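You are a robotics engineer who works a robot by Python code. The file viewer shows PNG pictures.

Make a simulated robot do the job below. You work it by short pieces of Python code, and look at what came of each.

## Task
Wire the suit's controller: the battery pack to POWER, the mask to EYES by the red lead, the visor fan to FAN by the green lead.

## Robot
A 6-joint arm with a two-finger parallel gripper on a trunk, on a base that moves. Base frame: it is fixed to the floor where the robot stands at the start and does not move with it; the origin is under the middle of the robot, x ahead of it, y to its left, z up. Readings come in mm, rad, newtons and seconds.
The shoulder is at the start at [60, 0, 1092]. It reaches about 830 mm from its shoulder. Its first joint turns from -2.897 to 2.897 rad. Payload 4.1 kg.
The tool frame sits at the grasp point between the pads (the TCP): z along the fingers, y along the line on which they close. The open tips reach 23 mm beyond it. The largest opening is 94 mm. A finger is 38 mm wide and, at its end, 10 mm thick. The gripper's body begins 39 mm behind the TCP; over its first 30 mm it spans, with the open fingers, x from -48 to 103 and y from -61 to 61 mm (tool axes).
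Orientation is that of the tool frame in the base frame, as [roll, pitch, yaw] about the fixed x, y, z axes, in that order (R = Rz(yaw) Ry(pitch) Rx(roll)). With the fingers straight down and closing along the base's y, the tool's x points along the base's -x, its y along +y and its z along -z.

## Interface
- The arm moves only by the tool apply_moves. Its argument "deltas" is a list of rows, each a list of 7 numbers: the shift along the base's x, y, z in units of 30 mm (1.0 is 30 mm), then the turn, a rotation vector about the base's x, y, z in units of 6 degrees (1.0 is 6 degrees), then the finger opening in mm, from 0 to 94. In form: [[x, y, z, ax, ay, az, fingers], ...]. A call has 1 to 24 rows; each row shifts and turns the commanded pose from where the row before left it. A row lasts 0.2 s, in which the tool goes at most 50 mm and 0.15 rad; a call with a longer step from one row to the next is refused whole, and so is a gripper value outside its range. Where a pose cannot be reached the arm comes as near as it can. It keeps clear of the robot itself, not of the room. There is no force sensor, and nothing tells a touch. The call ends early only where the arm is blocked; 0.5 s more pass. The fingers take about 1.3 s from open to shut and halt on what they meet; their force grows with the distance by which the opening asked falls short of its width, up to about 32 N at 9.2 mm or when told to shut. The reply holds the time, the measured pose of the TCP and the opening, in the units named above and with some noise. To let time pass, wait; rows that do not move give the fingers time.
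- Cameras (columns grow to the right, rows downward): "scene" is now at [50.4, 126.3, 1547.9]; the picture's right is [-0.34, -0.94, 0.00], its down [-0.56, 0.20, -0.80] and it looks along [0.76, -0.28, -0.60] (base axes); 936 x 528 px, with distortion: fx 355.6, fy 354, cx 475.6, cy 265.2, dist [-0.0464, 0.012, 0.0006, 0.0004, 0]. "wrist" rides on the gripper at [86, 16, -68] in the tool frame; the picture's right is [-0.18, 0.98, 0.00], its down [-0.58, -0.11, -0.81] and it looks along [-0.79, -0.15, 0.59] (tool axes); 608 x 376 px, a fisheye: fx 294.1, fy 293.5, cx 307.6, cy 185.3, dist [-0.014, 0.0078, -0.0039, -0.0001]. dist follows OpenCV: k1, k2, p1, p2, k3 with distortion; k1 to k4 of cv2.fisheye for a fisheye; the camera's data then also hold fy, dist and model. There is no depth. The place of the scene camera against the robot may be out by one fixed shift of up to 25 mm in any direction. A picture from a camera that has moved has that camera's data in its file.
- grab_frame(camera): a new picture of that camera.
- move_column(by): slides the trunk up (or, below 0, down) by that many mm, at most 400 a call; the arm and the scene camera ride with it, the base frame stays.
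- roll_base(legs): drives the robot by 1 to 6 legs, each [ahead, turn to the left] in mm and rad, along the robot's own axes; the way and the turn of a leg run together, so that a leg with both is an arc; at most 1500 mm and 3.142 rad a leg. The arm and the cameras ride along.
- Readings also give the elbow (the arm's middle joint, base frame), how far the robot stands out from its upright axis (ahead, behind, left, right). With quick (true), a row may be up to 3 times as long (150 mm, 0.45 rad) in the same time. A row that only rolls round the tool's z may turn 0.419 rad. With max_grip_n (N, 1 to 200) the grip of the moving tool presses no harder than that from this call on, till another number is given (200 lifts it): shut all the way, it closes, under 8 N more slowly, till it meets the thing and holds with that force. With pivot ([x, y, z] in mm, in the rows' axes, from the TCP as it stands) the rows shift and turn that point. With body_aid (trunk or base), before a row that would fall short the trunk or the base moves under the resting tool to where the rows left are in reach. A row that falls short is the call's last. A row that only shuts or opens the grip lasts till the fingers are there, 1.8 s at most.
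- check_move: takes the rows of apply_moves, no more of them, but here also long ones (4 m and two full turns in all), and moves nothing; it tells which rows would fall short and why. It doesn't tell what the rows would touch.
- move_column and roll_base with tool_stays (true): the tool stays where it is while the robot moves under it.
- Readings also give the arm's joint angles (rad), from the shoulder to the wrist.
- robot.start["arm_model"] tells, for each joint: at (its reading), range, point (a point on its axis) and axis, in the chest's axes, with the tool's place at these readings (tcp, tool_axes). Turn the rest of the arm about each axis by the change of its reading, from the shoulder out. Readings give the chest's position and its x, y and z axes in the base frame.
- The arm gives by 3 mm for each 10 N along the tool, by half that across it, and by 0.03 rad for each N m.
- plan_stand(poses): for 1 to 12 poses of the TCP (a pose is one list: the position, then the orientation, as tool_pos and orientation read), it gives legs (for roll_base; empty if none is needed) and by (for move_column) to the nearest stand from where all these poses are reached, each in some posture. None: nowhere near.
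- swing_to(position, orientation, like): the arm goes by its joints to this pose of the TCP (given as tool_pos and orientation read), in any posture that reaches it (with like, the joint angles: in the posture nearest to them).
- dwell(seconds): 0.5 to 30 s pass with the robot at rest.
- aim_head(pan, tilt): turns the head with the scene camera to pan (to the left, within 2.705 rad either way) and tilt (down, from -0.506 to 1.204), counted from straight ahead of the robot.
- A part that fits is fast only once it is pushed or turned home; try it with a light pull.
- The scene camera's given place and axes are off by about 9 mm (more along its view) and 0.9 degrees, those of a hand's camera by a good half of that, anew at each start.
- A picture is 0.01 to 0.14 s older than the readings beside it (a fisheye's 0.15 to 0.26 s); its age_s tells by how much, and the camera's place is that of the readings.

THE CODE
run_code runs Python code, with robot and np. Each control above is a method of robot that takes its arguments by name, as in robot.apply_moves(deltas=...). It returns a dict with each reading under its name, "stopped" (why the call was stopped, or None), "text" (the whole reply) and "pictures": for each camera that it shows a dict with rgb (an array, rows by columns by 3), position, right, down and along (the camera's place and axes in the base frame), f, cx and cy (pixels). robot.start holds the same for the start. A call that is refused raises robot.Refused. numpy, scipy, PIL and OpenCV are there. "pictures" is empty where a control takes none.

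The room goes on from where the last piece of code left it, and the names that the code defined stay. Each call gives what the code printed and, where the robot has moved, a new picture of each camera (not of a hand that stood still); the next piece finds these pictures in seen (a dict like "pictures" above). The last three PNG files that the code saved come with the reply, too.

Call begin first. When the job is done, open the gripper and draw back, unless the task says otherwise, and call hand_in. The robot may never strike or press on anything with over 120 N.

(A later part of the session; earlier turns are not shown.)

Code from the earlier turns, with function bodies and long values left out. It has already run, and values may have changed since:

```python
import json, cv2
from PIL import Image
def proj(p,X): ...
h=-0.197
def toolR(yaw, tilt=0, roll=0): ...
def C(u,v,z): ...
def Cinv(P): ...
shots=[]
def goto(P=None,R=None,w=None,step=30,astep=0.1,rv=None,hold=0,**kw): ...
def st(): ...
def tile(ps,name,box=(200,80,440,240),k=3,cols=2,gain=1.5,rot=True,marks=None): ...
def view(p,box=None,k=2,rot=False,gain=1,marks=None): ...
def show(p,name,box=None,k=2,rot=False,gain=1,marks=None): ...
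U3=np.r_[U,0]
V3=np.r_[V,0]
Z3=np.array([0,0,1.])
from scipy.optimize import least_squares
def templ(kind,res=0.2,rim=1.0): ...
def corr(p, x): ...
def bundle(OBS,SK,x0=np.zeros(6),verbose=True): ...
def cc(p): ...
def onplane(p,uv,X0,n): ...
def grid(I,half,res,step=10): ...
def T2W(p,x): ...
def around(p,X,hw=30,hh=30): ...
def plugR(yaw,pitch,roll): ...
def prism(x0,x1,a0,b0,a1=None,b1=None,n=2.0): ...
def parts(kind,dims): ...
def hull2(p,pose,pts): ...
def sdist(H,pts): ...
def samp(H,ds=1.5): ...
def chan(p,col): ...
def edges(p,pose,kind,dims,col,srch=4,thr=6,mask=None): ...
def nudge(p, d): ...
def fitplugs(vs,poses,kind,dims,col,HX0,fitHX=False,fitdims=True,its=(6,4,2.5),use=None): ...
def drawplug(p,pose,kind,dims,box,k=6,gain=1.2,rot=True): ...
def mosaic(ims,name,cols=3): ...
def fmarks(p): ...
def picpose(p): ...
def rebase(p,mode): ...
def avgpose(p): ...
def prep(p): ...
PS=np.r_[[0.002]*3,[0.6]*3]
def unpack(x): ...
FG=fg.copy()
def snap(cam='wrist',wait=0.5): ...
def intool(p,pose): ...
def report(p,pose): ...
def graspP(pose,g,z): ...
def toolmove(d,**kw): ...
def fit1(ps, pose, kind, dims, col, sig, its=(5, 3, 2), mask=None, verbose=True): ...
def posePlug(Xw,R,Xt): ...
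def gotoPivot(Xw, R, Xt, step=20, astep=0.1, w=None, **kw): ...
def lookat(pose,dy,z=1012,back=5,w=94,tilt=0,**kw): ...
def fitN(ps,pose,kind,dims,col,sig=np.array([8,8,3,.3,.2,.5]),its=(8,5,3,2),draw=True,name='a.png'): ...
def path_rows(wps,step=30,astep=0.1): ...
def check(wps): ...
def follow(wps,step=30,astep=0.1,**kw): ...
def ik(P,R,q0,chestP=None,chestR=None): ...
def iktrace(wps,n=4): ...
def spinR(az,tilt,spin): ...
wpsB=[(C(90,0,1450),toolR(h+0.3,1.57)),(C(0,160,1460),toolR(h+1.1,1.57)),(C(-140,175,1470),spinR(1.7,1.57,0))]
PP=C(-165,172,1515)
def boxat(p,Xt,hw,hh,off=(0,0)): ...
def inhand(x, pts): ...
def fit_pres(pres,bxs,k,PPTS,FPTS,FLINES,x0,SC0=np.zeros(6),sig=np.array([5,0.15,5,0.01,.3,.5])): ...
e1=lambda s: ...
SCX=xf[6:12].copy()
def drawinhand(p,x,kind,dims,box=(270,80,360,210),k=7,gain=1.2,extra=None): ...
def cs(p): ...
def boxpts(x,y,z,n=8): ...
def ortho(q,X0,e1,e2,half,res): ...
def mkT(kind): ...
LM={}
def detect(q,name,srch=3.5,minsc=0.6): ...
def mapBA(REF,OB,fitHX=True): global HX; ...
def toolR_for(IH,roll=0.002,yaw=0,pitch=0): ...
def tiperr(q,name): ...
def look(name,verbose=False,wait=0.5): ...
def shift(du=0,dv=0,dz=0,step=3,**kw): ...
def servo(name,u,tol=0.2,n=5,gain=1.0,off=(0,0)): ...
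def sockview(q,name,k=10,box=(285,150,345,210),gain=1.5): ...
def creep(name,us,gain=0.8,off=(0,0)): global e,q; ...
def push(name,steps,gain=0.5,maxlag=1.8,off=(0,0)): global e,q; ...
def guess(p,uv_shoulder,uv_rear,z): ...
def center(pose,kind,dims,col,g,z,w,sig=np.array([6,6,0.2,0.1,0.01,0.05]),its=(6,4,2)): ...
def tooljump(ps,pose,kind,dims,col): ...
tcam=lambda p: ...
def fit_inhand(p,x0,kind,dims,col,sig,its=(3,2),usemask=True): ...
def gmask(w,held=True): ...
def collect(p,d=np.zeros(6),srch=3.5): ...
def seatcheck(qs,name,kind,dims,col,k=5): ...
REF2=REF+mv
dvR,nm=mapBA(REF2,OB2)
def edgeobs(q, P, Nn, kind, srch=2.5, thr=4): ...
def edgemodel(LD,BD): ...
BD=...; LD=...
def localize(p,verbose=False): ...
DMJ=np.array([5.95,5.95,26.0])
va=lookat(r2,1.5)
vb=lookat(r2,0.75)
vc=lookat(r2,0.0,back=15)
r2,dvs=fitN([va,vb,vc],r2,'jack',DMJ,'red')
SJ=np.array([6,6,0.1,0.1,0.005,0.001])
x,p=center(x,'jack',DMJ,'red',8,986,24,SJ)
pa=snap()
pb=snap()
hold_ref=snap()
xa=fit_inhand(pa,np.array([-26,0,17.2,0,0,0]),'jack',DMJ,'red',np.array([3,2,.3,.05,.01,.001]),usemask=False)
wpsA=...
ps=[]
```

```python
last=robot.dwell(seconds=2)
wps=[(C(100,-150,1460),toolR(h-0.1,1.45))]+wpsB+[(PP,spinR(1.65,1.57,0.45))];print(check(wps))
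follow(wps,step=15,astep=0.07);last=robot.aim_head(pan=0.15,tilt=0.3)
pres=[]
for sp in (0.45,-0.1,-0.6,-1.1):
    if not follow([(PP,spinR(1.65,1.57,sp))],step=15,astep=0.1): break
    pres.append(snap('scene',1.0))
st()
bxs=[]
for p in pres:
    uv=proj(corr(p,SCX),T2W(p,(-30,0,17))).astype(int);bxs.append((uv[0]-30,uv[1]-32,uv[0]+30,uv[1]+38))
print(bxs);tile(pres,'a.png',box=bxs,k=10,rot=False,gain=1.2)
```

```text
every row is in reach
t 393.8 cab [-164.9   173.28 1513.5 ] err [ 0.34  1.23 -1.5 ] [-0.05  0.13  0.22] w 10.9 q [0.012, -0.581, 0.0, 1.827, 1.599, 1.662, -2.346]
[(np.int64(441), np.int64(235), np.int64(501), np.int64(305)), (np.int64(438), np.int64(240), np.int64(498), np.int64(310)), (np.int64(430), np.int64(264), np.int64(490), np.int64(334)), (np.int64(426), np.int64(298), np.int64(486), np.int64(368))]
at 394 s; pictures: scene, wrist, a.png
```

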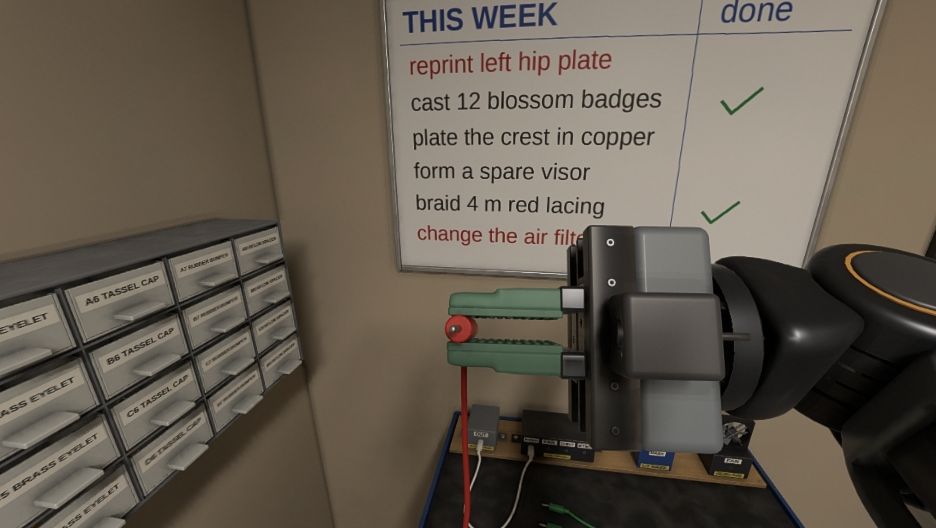

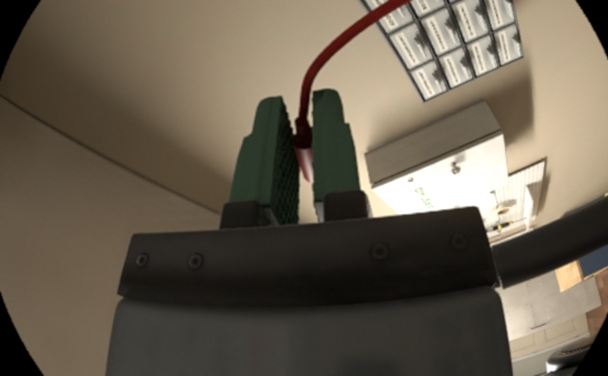

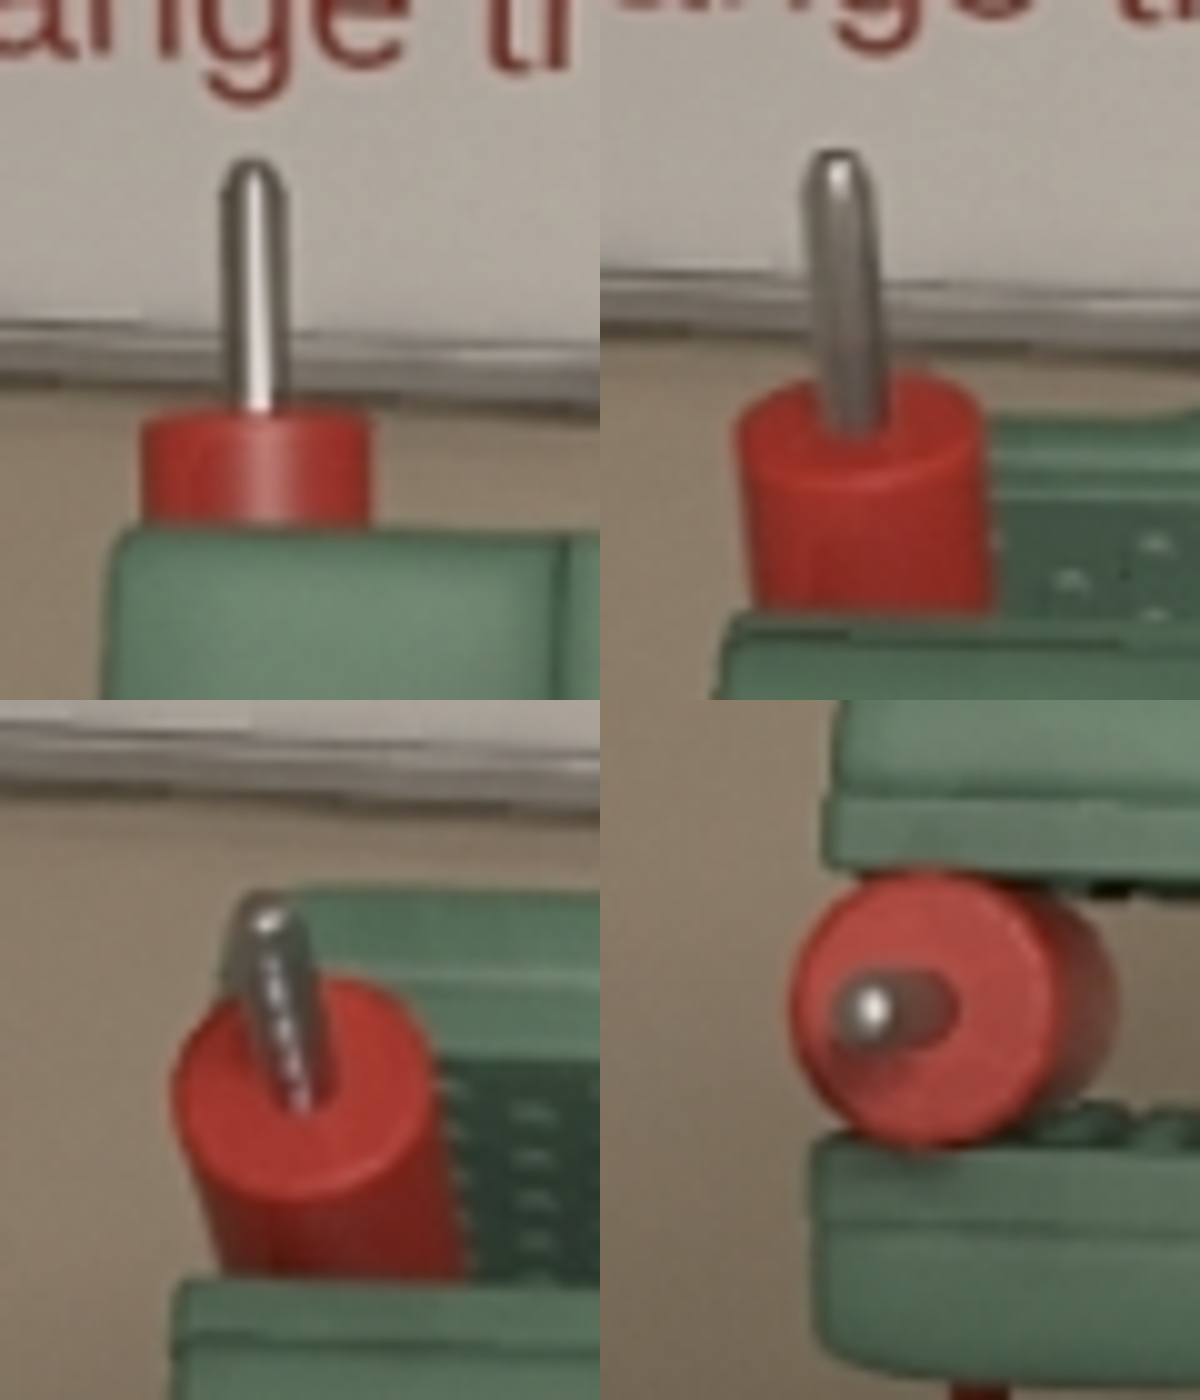

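```python
def fit_presJ(pres,bxs,k,PPTS,FPTS,FLINES,x0,SC0,sig=np.array([5,0.15,5,0.01,.3,.001])):
    n=len(pres);raw=lambda i,xy:np.array(bxs[i][:2])+(np.array(xy)+.5)/k-.5
    def res(x):
        r=[];qs=[corr(p,x[6:12]) for p in pres];dv=x[13:].reshape(n,3)
        pj=lambda i,X:proj(qs[i],T2W(pres[i],X)+dv[i])
        for i,kd,xy,sg in PPTS:
            X={'s':0,'b':x[12]-1.75,'a':x[12]}[kd];r.append((pj(i,inhand(x[:6],(X,0,0)))-raw(i,xy))/sg)
        for i,sy,xy,sg in FPTS: r.append((pj(i,(-FG[0],sy*(pres[i]['w']/2+FG[1]),FG[2]))-raw(i,xy))/sg)
        for i,A,B,xy,sg in FLINES:
            a,b=pj(i,A),pj(i,B);t=(b-a)/np.linalg.norm(b-a);d=raw(i,xy)-a;r.append([(d[0]*t[1]-d[1]*t[0])/sg])
        return np.r_[np.concatenate(r),(x[:6]-x0)/sig,(x[6:9]-SC0[:3])/0.005,(x[9:12]-SC0[3:])/2,(x[12]-13.8)/0.7,dv.ravel()/0.7]
    so=least_squares(res,np.r_[x0,SC0,13.8,np.zeros(3*n)],x_scale=np.r_[1,1,1,.03,.03,.03,.01,.01,.01,5,5,5,1,np.ones(3*n)],loss='soft_l1');x=so.x
    sd=np.sqrt(np.diag(np.linalg.inv(so.jac.T@so.jac)))
    print('shoulder',x[:3],sd[:3],'ypr',np.degrees(x[3:6]),np.degrees(sd[3:6]),'tip len',x[12],'cam',np.degrees(x[6:9]),x[9:12],'cost',so.cost);print(so.fun[:-(13+3*n)])
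    return x
hw=pres[0]['w']/2+FG[1]
PPTS=[(0,'a',(253,157),.3),(0,'s',(258,415),.3),(1,'b',(237,185),.3),(1,'s',(261,430),.3),(2,'b',(265,228),.4),(2,'s',(305,388),.3),(3,'b',(270,311),.3),(3,'s',(323,308),.25)]
FPTS=[(1,1,(135,610),.4),(2,1,(178,578),.3),(3,-1,(224,166),.3),(3,1,(213,437),.3)]
FLINES=[(1,*e1(1),(600,620),.3),(2,*e1(1),(600,593),.3),(2,*e1(-1),(450,358),.3),(2,*e1(-1),(600,361),.3),(3,*e1(-1),(600,180),.3),(3,*e1(1),(600,452),.3),(0,(-FG[0],hw+2,FG[2]),(FG[0],hw+2,FG[2]),(101,700),.6)]
xf=fit_presJ(pres,bxs,10,PPTS,FPTS,FLINES,np.array([-26,0,17.5,0,0,0]),SCX)
IH=xf[:6].copy();TIPL=xf[12];print('tip',inhand(IH,(TIPL,0,0)))
pe=snap()
mosaic([drawinhand(hold_ref,IH,'jack',DMJ),drawinhand(pe,IH,'jack',DMJ),drawinhand(pa,IH,'jack',DMJ)],'a.png',3)
```

```text
shoulder [-25.26   0.05  17.46] [0.26 0.1  0.13] ypr [-0.05 -3.34 -0.  ] [0.48 0.54 0.06] tip len 14.074158284747892 cam [ 0.07  0.51 -0.05] [ 24.33  -1.59 -22.66] cost 10.715230012752551
[-0.18 -1.5  -0.11  1.44  0.71  0.65  0.13 -1.72 -0.09  0.92 -0.42 -0.13 -0.28 -0.76  0.28  0.12 -1.08 -0.23  0.35 -0.25  0.01  0.27 -0.22  0.84
  0.4  -0.29 -0.24  0.29 -0.74  0.38 -2.01]
tip [-39.31   0.04  18.28]
at 394 s; pictures: scene, wrist, a.png
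```

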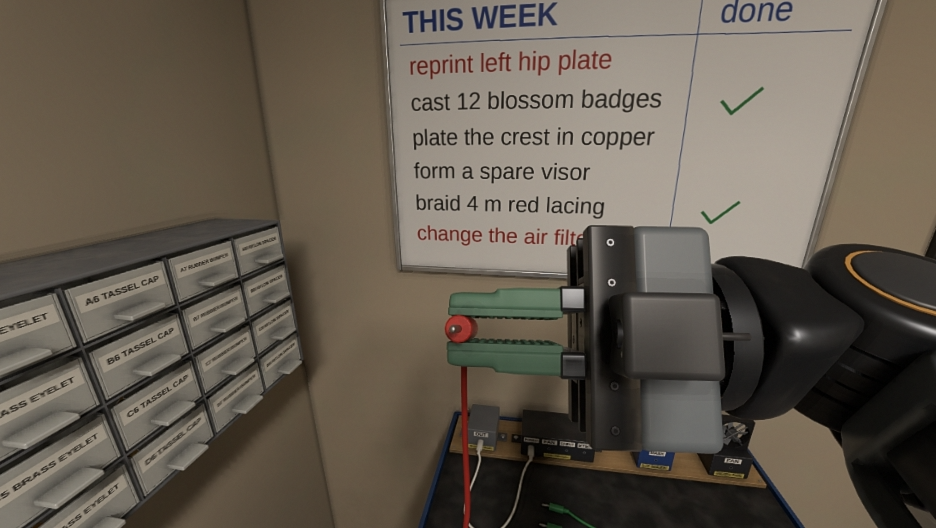

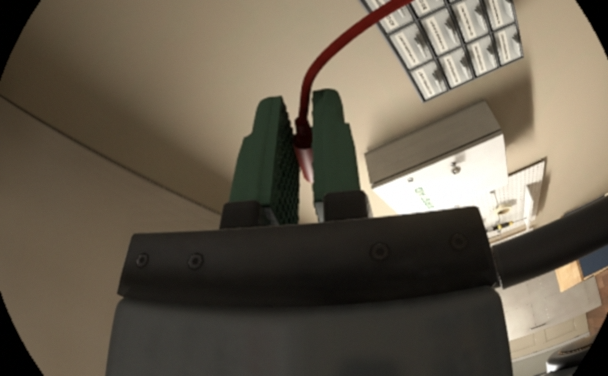

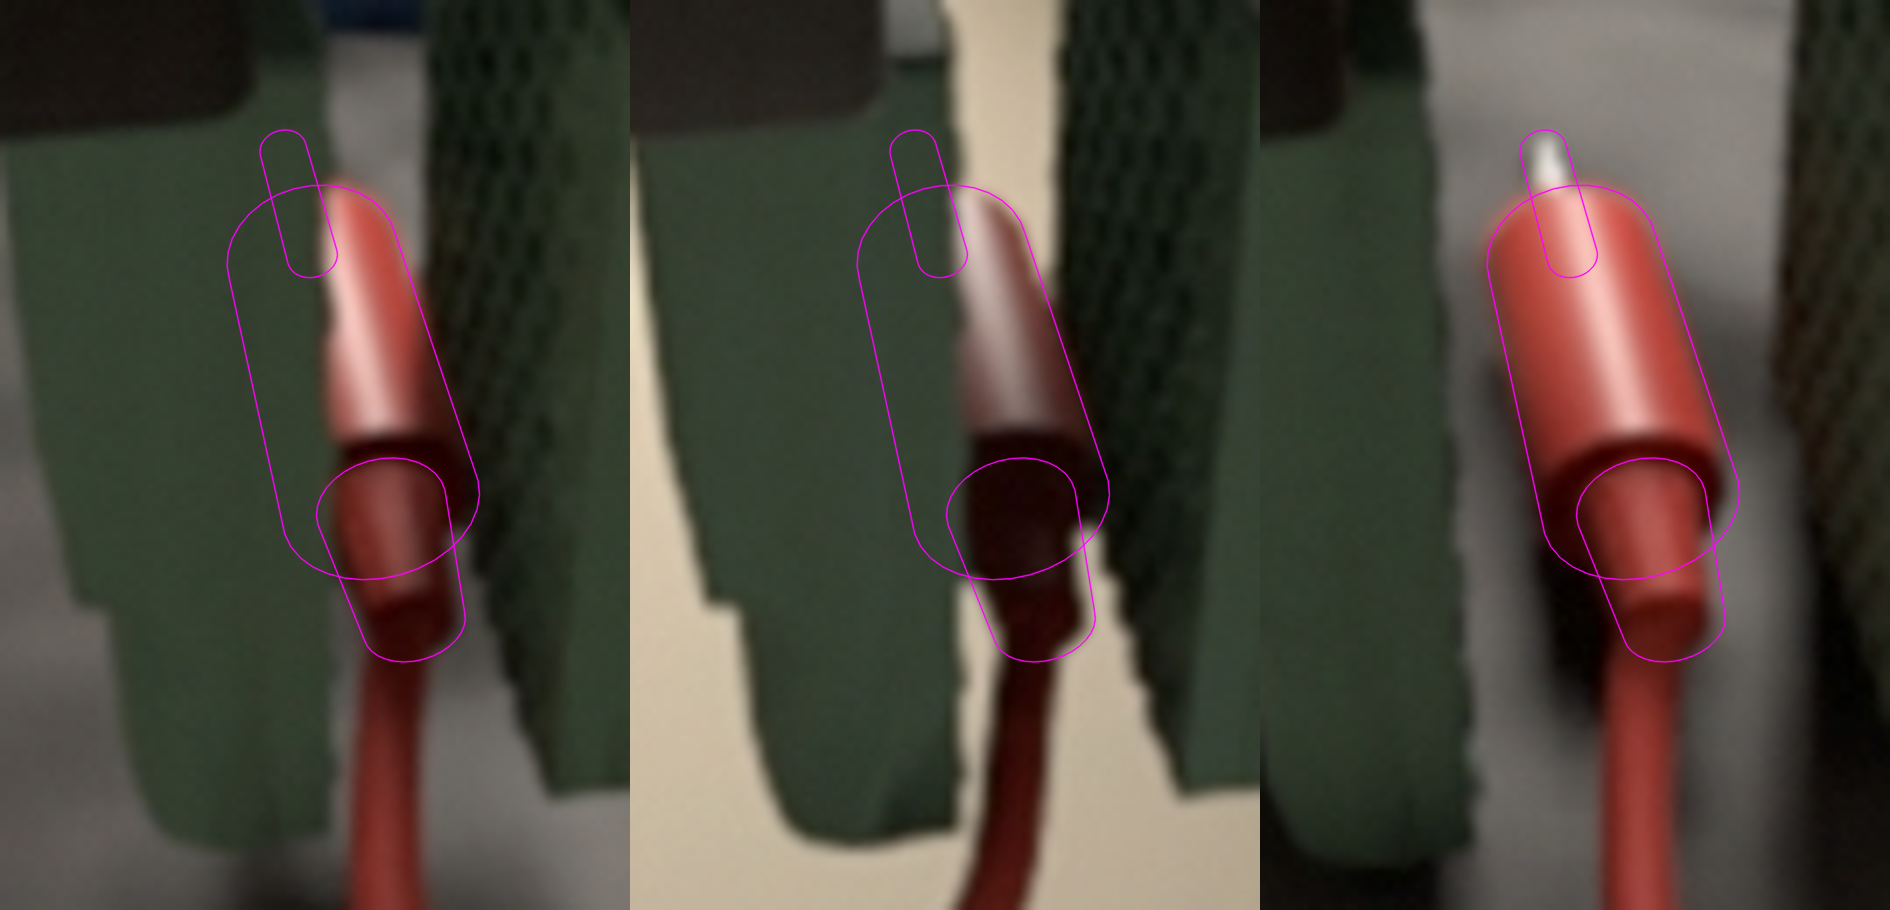

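```python
wps=[(PP,spinR(1.65,1.57,0)),(C(0,150,1470),toolR(h+1.1,1.57)),(C(20,60,1455),toolR(h+0.2,1.3)),(C(15,45,1430),toolR(h-0.3,1.1))]
iktrace(wps);print(check(wps));follow(wps,step=12,astep=0.08);st()
last=robot.aim_head(pan=0.0,tilt=0.75);sA=snap('scene',2.5)
wps2=[(C(15,40,1355),toolR(h-0.5,1.0)),(C(15,-35,1285),toolR(h-0.8,0.7)),(C(40,-110,1190),toolR(h-0.6,0.35)),(C(130,-125,1095),toolR(h-0.2,0.1))]
iktrace(wps2);print(check(wps2))
```

```text
[-165.  172. 1515.] [ 0.02 -0.58  0.    1.83  1.6   1.66 -1.24] 0.0 elbow [-458.32   -0.25 1372.6 ] wrist [-151.05   -4.45 1515.1 ]
[  -0.  150. 1470.] [ 0.03 -0.42  0.    1.86  1.51  1.13 -1.43] 0.0 elbow [-409.89    0.   1392.16] wrist [ -80.34   -7.74 1470.11]
[  20.   60. 1455.] [-0.16 -0.58  0.    1.87  0.06  0.56 -0.06] 0.0 elbow [-455.97  -25.37 1372.83] wrist [-147.2    26.09 1502.27]
[  15.   45. 1430.] [-0.47 -0.48  0.    1.78 -0.8   1.06  0.89] 0.0 elbow [-415.59  -53.33 1385.93] wrist [-135.78   91.56 1510.22]
every row is in reach
t 404.9 cab [  16.41   45.49 1430.9 ] err [1.48 0.21 0.9 ] [-0.29 -0.23  0.2 ] w 10.9 q [-0.476, -0.48, 0.0, 1.784, -0.808, 1.051, 0.892]
[  15.   40. 1355.] [-0.51 -0.45  0.    1.94 -0.9   1.16  1.18] 0.0 elbow [-405.85  -52.47 1389.18] wrist [-115.8   111.35 1450.58]
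[  15.  -35. 1285.] [-0.19 -0.38  0.    1.98 -0.62  1.18  1.13] 0.0 elbow [-396.2   -17.58 1395.69] wrist [ -64.55   46.78 1420.33]
[  40. -110. 1190.] [ 0.24 -0.18  0.    2.   -0.15  0.99  0.42] 0.0 elbow [-336.07    2.45 1405.65] wrist [ -10.21  -75.71 1356.23]
[ 130. -125. 1095.] [ 0.27  0.29  0.    1.71  0.01  1.04 -0.07] 0.0 elbow [-196.37  -35.64 1380.33] wrist [ 112.56 -121.48 1271.1 ]
every row is in reach
at 409 s; pictures: scene, wrist
```

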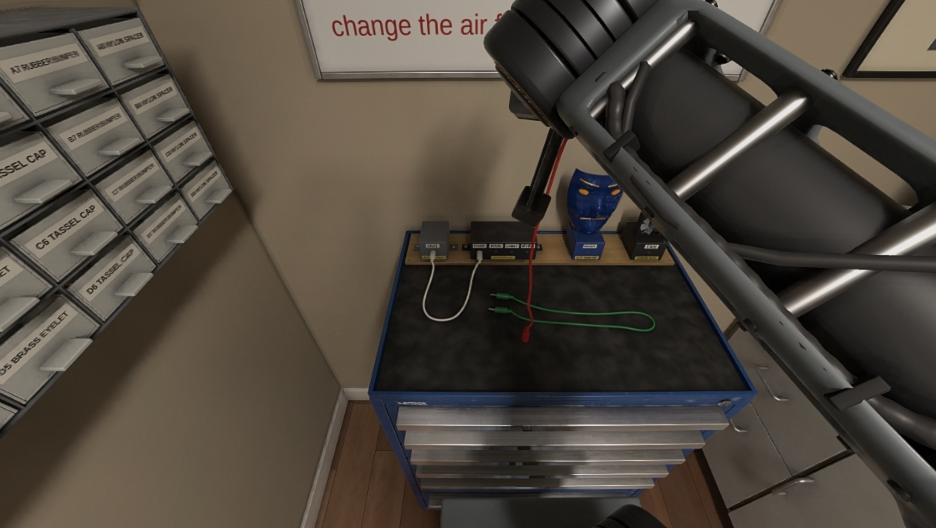

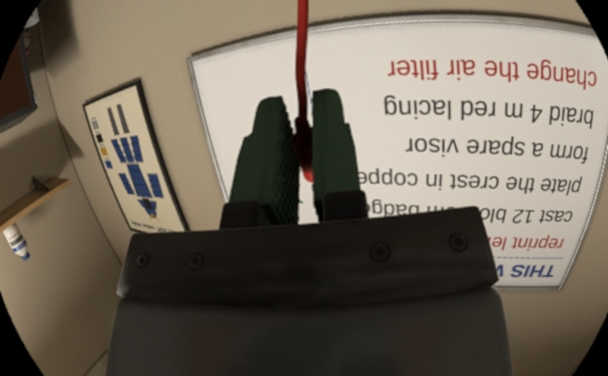

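```python
ps=[]
for wp in wps2:
    if not follow([wp],step=15,astep=0.08): break
    ps.append(snap('scene'))
st();tile(ps,'a.png',box=(400,150,750,420),k=2,cols=2,rot=False,gain=1.3)
ROLL=np.radians(-50)
Rins=toolR_for(IH,roll=ROLL);XTIP=inhand(IH,(TIPL,0,0))
P=LM['mask'][0]-U3*30-Rins@XTIP
print('tool z',Rins[:,2]@U3,Rins[:,2]@V3,Rins[2,2])
wps=[(P+Z3*30-U3*20,Rins),(P,Rins),(P+U3*48,Rins)];iktrace(wps);print(check(wps))
```

```text
t 419.8 cab [ 132.47 -125.19 1093.5 ] err [ 2.38 -0.67 -1.5 ] [-0.19 -0.36 -0.04] w 10.9 q [0.272, 0.293, 0.0, 1.719, 0.007, 1.021, -0.073]
tool z 0.058261749743874436 -0.7647431952434871 -0.6416957330741445
[ 199.62 -107.83 1035.34] [-0.06  0.64  0.    1.57 -0.99  1.17  0.56] 0.0 elbow [-102.02   10.34 1321.12] wrist [ 189.19   27.5  1148.95]
[ 219.62 -107.83 1005.34] [-0.05  0.75  0.    1.48 -0.99  1.15  0.58] 0.0 elbow [ -78.69   11.18 1296.71] wrist [ 209.19   27.5  1118.95]
[ 267.62 -107.83 1005.34] [-0.05  0.9   0.    1.21 -0.95  1.22  0.46] 0.0 elbow [ -50.85   11.5  1258.93] wrist [ 257.19   27.5  1118.95]
every row is in reach
at 420 s; pictures: scene, wrist, a.png
```

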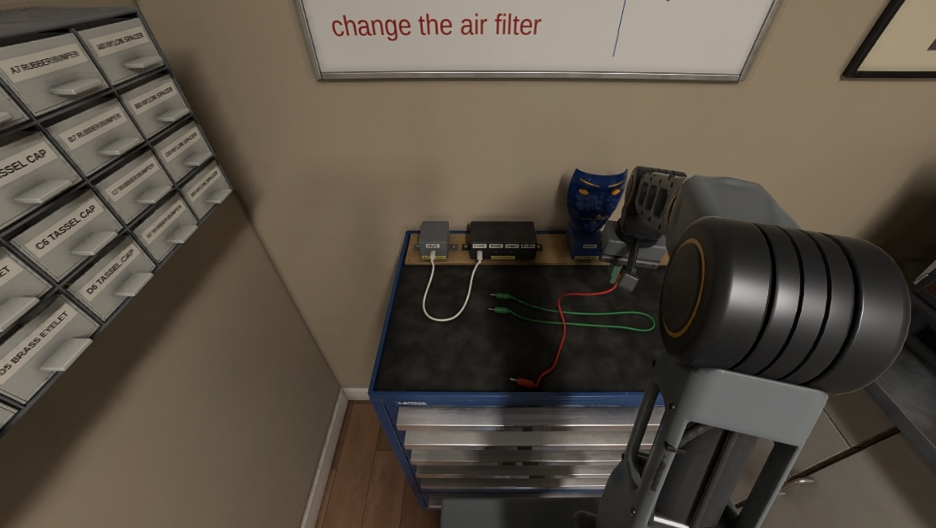

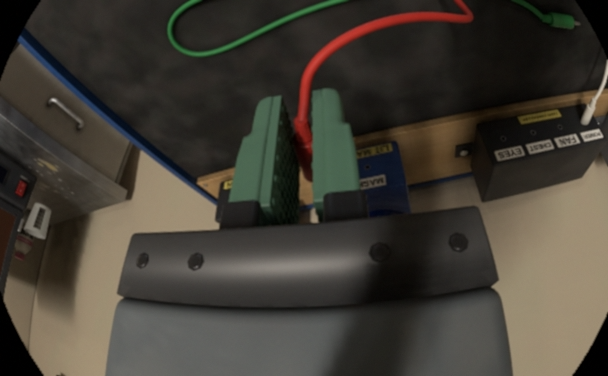

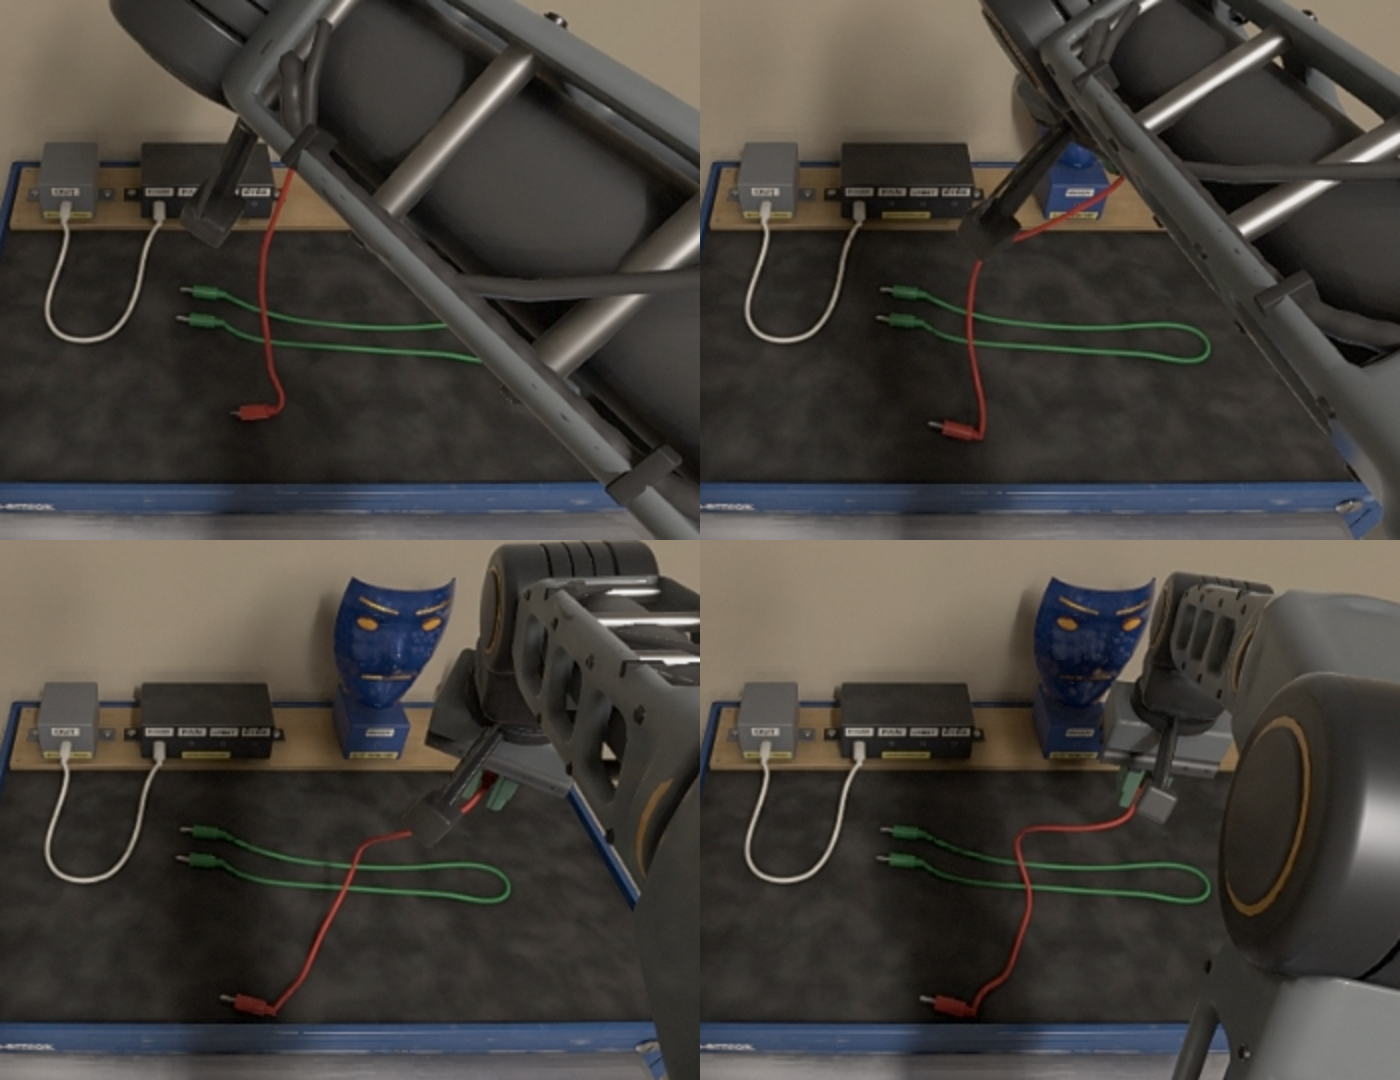

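```python
follow(wps[:2],step=12,astep=0.07);st()
q,e=look('mask',True)
def showloc(q,name,k=2,gain=1.4):
    m=np.r_[q['E'][1],proj(q,[LM[x][0] for x in q['lm']]).reshape(-1,2)] if q['lm'] else q['E'][1]
    a=view(q,None,k,False,gain).copy()
    for x,y in m: cv2.circle(a,(int((x+.5)*k),int((y+.5)*k)),1,(255,0,255),-1)
    Image.fromarray(a[::-1,::-1]).save(name)
showloc(q,'a.png');sA=snap('scene',0);show(sA,'b.png',box=(470,140,700,300),k=5,gain=1.4)
```

```text
t 423.6 cab [ 221.9  -108.36 1003.6 ] err [ 2.13 -0.97 -1.74] [ 0.04 -0.07  0.47] w 10.9 q [-0.051, 0.75, 0.0, 1.485, -1.002, 1.143, 0.574]
['fan', 'Lfan'] edges 87 nudge [0.02 0.03 0.03] [-0.32  0.28 -0.63] sd [0.37 0.52 0.24] med 0.38
tip u,v,z [-27.46   0.75  -2.13] ypr [  0.43   0.02 -49.96] n 2 rms 0.38 | cmd [ 219.62 -107.83 1005.34] w 10.9
at 424 s; pictures: scene, wrist, a.png, b.png
```

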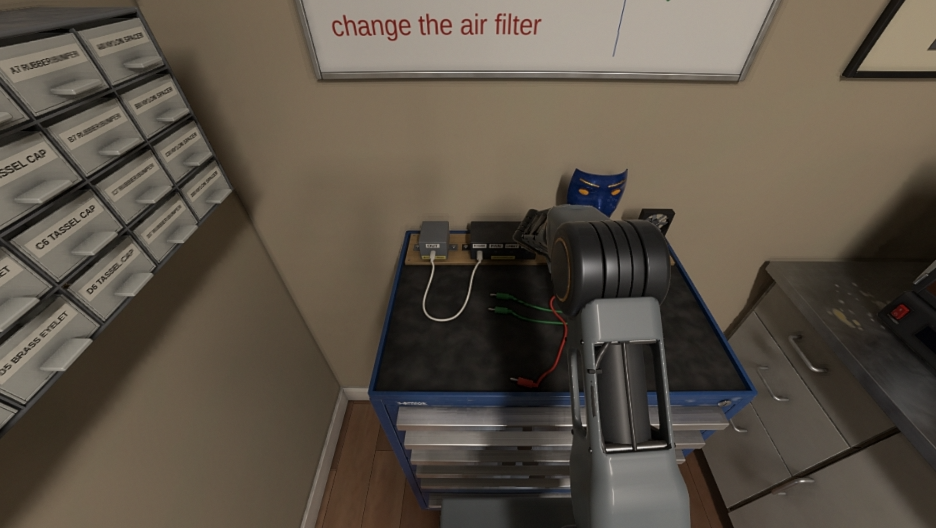

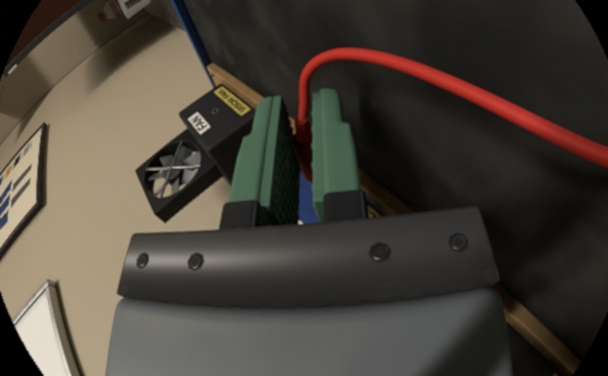

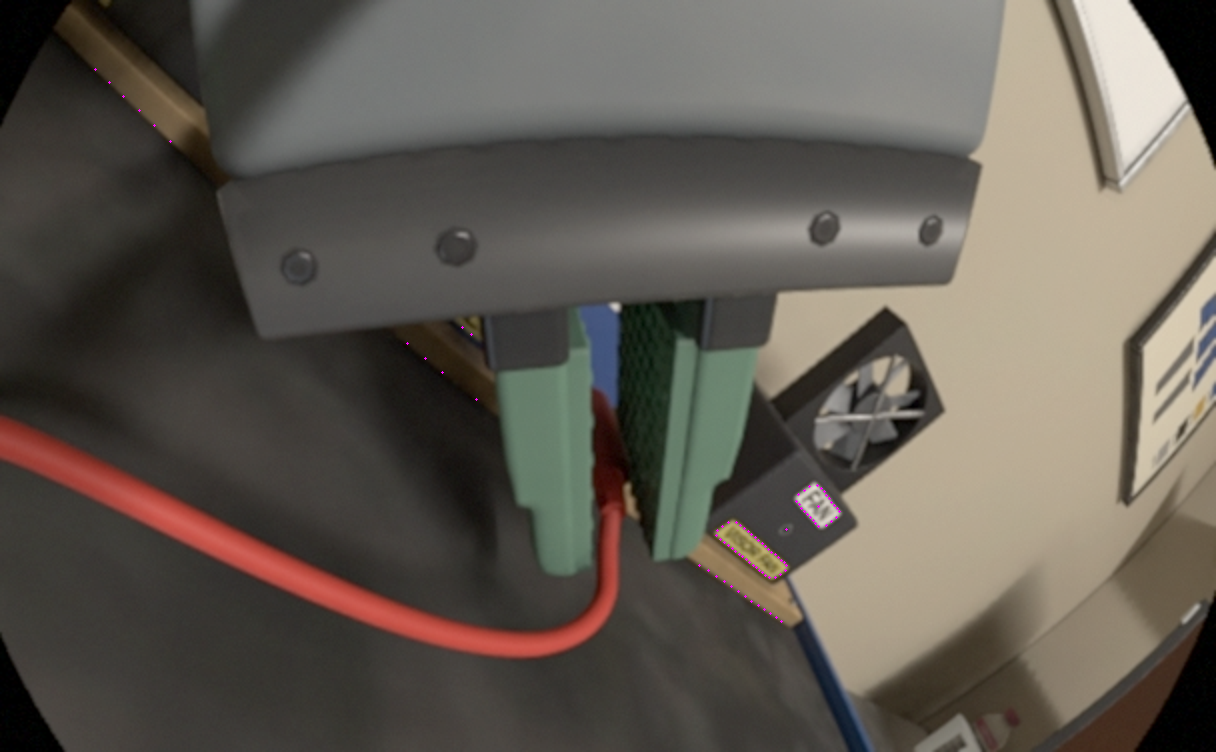

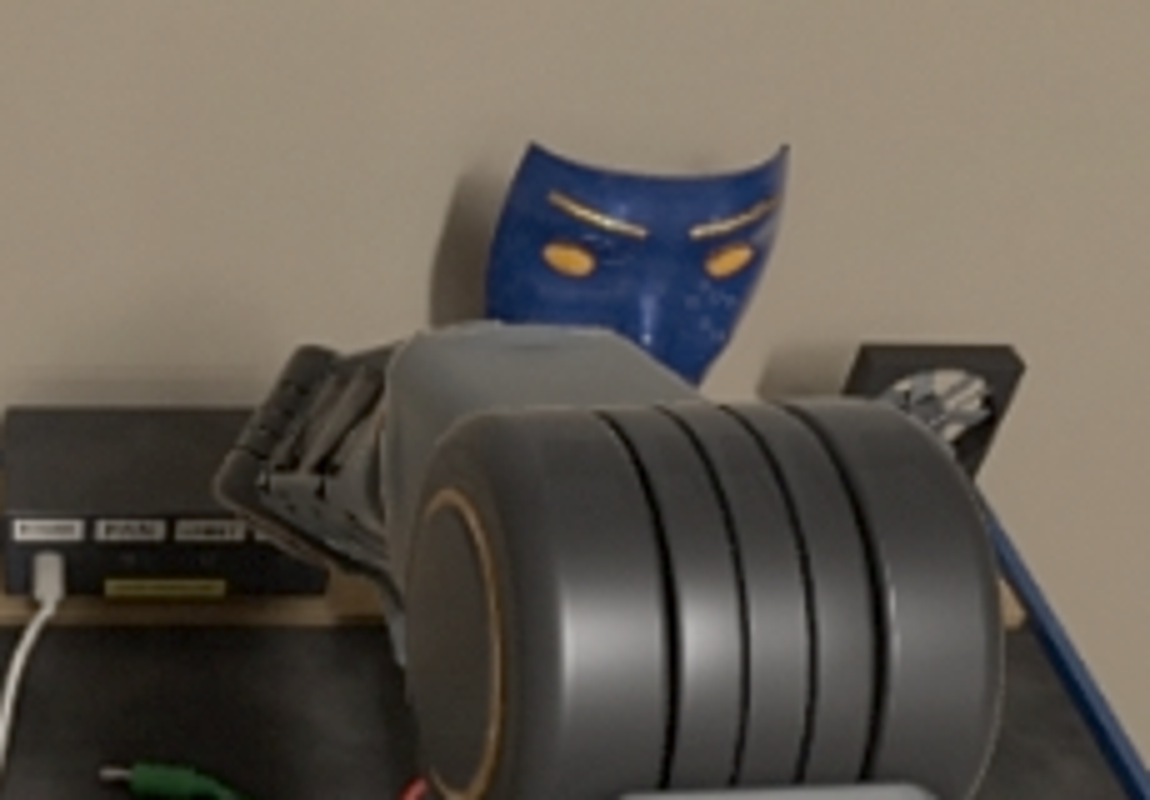

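```python
shift(-12-e[0],-e[1],-e[2],step=5);q,e=look('mask',True)
shift(-7-e[0],-e[1],-e[2],step=3);q,e=look('mask',True);q0_=q
toolmove((0,7.5,0),step=3);q1_,e1_=look('mask',True)
def ringmarks(q,name):
    t=np.linspace(0,2*np.pi,9)[:-1];return proj(q,LM[name][0]+2.65*(np.cos(t)[:,None]*V3+np.sin(t)[:,None]*Z3))
bx=(280,165,330,215)
mosaic([view(q0_,bx,12,True,1.8,ringmarks(q0_,'mask')),view(q1_,bx,12,True,1.8,ringmarks(q1_,'mask')),view(q1_,bx,12,True,1.8)],'a.png',3)
showloc(q0_,'b.png')
```

```text
['fan', 'Lfan', 'Yfan'] edges 104 nudge [ 0.01  0.01 -0.01] [-0.89  0.83 -0.1 ] sd [0.3  0.21 0.19] med 0.28
tip u,v,z [-12.04   1.17   0.53] ypr [  0.39   0.06 -49.96] n 3 rms 0.28 | cmd [ 235.09 -108.58 1007.47] w 10.9
['fan', 'Lfan', 'Yfan'] edges 104 nudge [0.01 0.   0.  ] [-0.19  1.02 -0.54] sd [0.3  0.18 0.2 ] med 0.27
tip u,v,z [-7.37  0.37 -0.31] ypr [  0.41   0.09 -49.96] n 3 rms 0.27 | cmd [ 240.13 -109.75 1006.94] w 10.9
['fan', 'Lfan', 'Yfan'] edges 95 nudge [0.05 0.   0.03] [-0.19  0.5   0.03] sd [0.33 0.26 0.21] med 0.36
tip u,v,z [-7.31  4.73 -5.17] ypr [  0.4    0.1  -49.96] n 3 rms 0.36 | cmd [ 240.12 -104.92 1001.2 ] w 10.9
at 428 s; pictures: scene, wrist, a.png, b.png
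```

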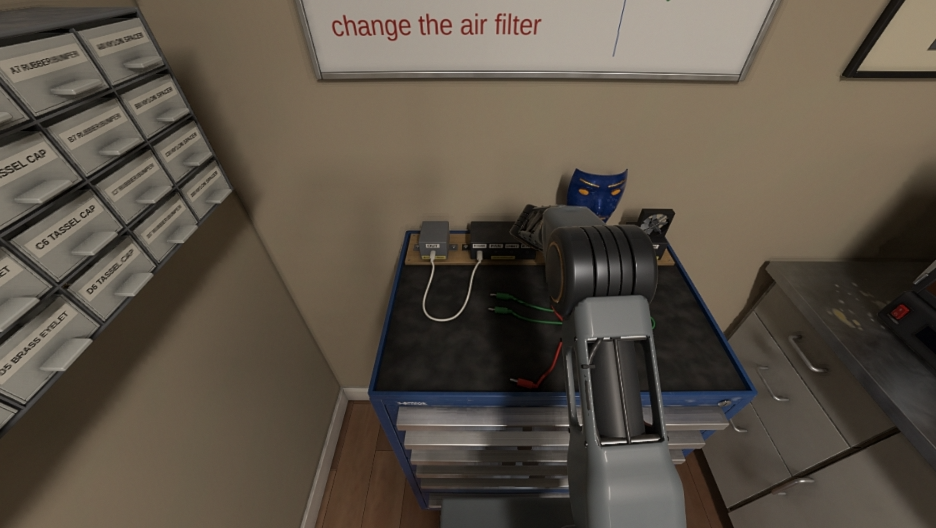

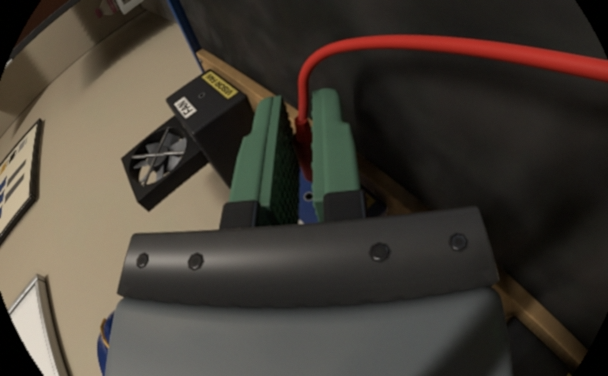

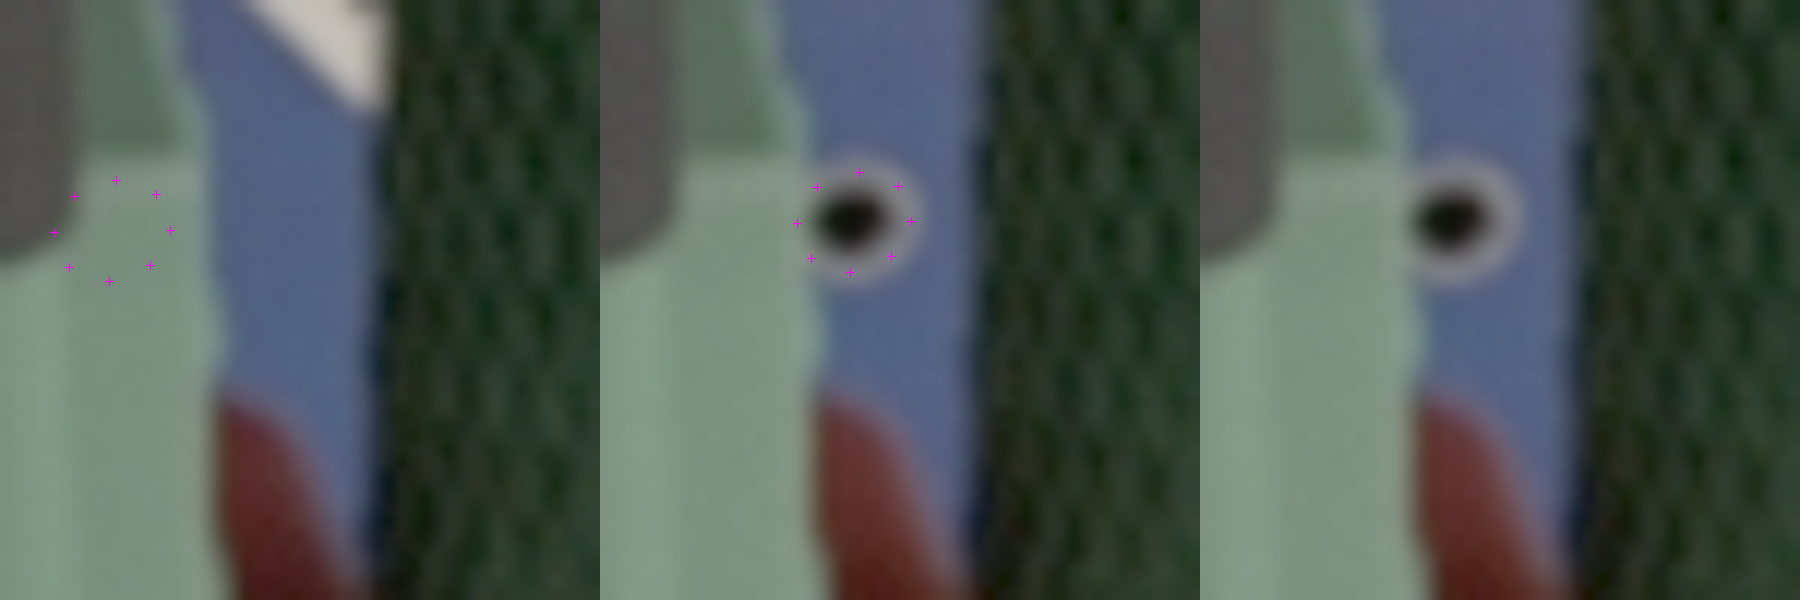

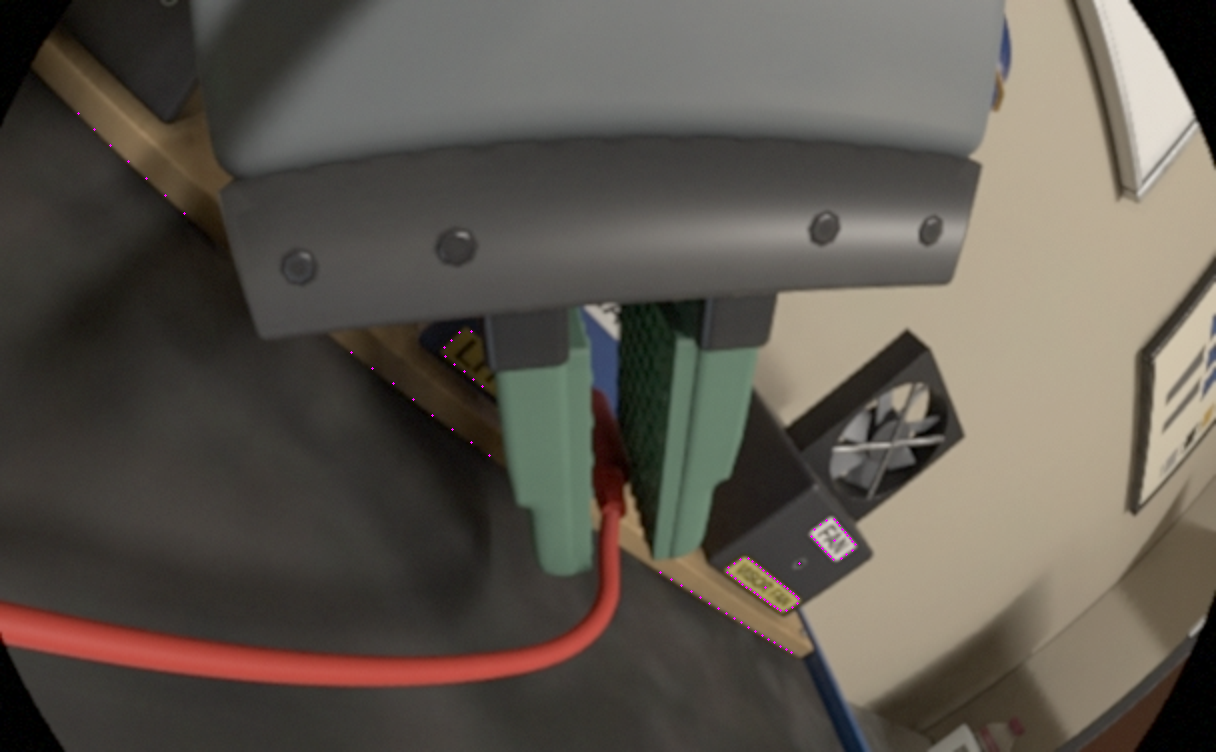

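```python
OFF=(0.3,0.0)
toolmove((0,-7.5,0),step=3);q,e=look('mask')
qs=creep('mask',[-5,-3,-1.3],gain=0.6,off=OFF)
qs=push('mask',[1.5,1.5,1.5,1.5],gain=0.3,off=OFF,maxlag=1.8)
mosaic([drawinhand(x,IH,'jack',DMJ,k=4,gain=1.8) for x in qs],'a.png',4)
```

```text
tip u,v,z [-6.97 -0.2  -0.36] ypr [  0.36   0.02 -49.99] n 3 rms 0.3 | cmd [ 240.13 -109.75 1006.94] w 10.9
tip u,v,z [-5.49 -0.18 -0.64] ypr [  0.4    0.01 -49.96] n 3 rms 0.28 | cmd [ 242.1  -109.45 1007.16] w 10.9
tip u,v,z [-3.19 -0.02  0.27] ypr [  0.36  -0.01 -50.  ] n 3 rms 0.27 | cmd [ 244.58 -109.16 1007.54] w 10.9
tip u,v,z [-1.38  0.09  0.22] ypr [  0.43   0.04 -49.95] n 3 rms 0.27 | cmd [ 246.47 -108.97 1007.38] w 10.9
tip u,v,z [0.99 1.2  0.04] ypr [  0.36   0.08 -49.99] n 3 rms 0.28 | cmd [ 247.97 -108.91 1007.31] w 10.9
   lag -0.87
tip u,v,z [2.56 0.58 0.16] ypr [  0.32   0.14 -50.02] n 2 rms 0.25 | cmd [ 249.47 -109.18 1007.3 ] w 10.9
   lag -0.94
tip u,v,z [3.41 0.62 0.14] ypr [  0.27   0.03 -50.02] n 3 rms 0.28 | cmd [ 250.97 -109.26 1007.26] w 10.9
   lag -0.28
tip u,v,z [4.44 0.66 0.21] ypr [  0.3    0.05 -50.  ] n 3 rms 0.27 | cmd [ 252.47 -109.36 1007.21] w 10.9
   lag 0.18
at 438 s; pictures: scene, wrist, a.png
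```

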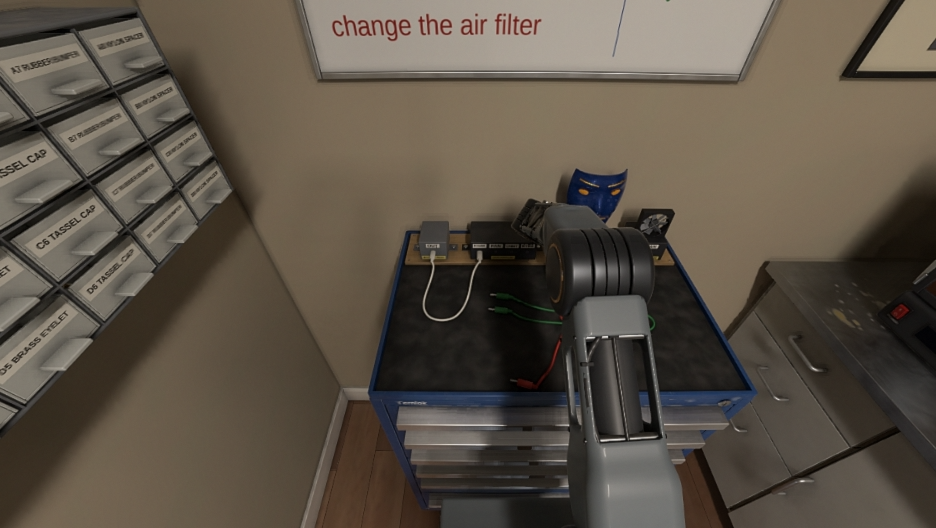

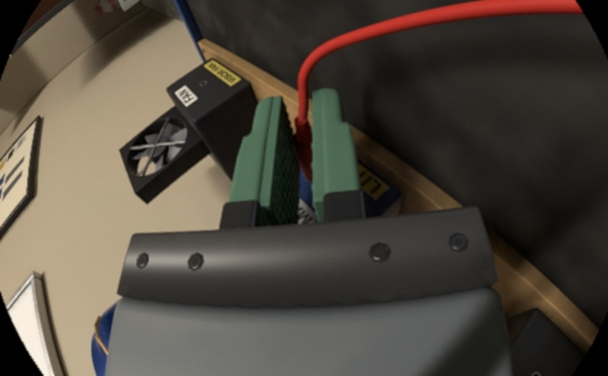

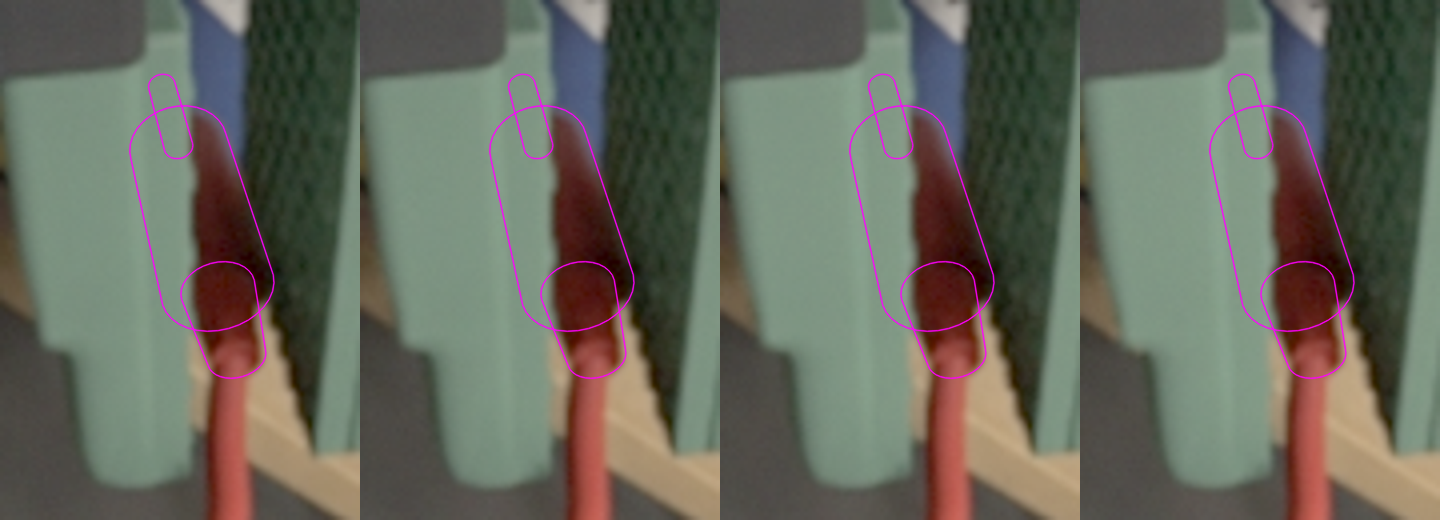

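```python
shift(0,0.3,0)
qs=push('mask',[1.5]*9,gain=0,maxlag=3.2)
mosaic([drawinhand(x,IH,'jack',DMJ,k=3,gain=1.8) for x in qs],'a.png',5)
```

```text
tip u,v,z [6.08 0.72 0.26] ypr [  0.3    0.03 -50.  ] n 3 rms 0.27 | cmd [ 253.97 -109.06 1007.21] w 10.9
   lag -0.14
tip u,v,z [7.37 0.65 0.19] ypr [  0.24   0.02 -50.01] n 3 rms 0.26 | cmd [ 255.47 -109.06 1007.21] w 10.9
   lag 0.07
tip u,v,z [8.21 0.56 0.12] ypr [  0.11  -0.04 -50.03] n 3 rms 0.28 | cmd [ 256.97 -109.06 1007.21] w 10.9
   lag 0.73
tip u,v,z [8.64 0.63 0.2 ] ypr [  0.07  -0.06 -49.99] n 3 rms 0.23 | cmd [ 258.47 -109.06 1007.21] w 10.9
   lag 1.8
tip u,v,z [9.44 0.64 0.24] ypr [ -0.01  -0.2  -49.96] n 3 rms 0.25 | cmd [ 259.97 -109.06 1007.21] w 10.9
   lag 2.5
tip u,v,z [10.23  0.6   0.16] ypr [  0.03  -0.29 -49.96] n 3 rms 0.25 | cmd [ 261.47 -109.06 1007.21] w 10.9
   lag 3.21
at 444 s; pictures: scene, wrist, a.png
```

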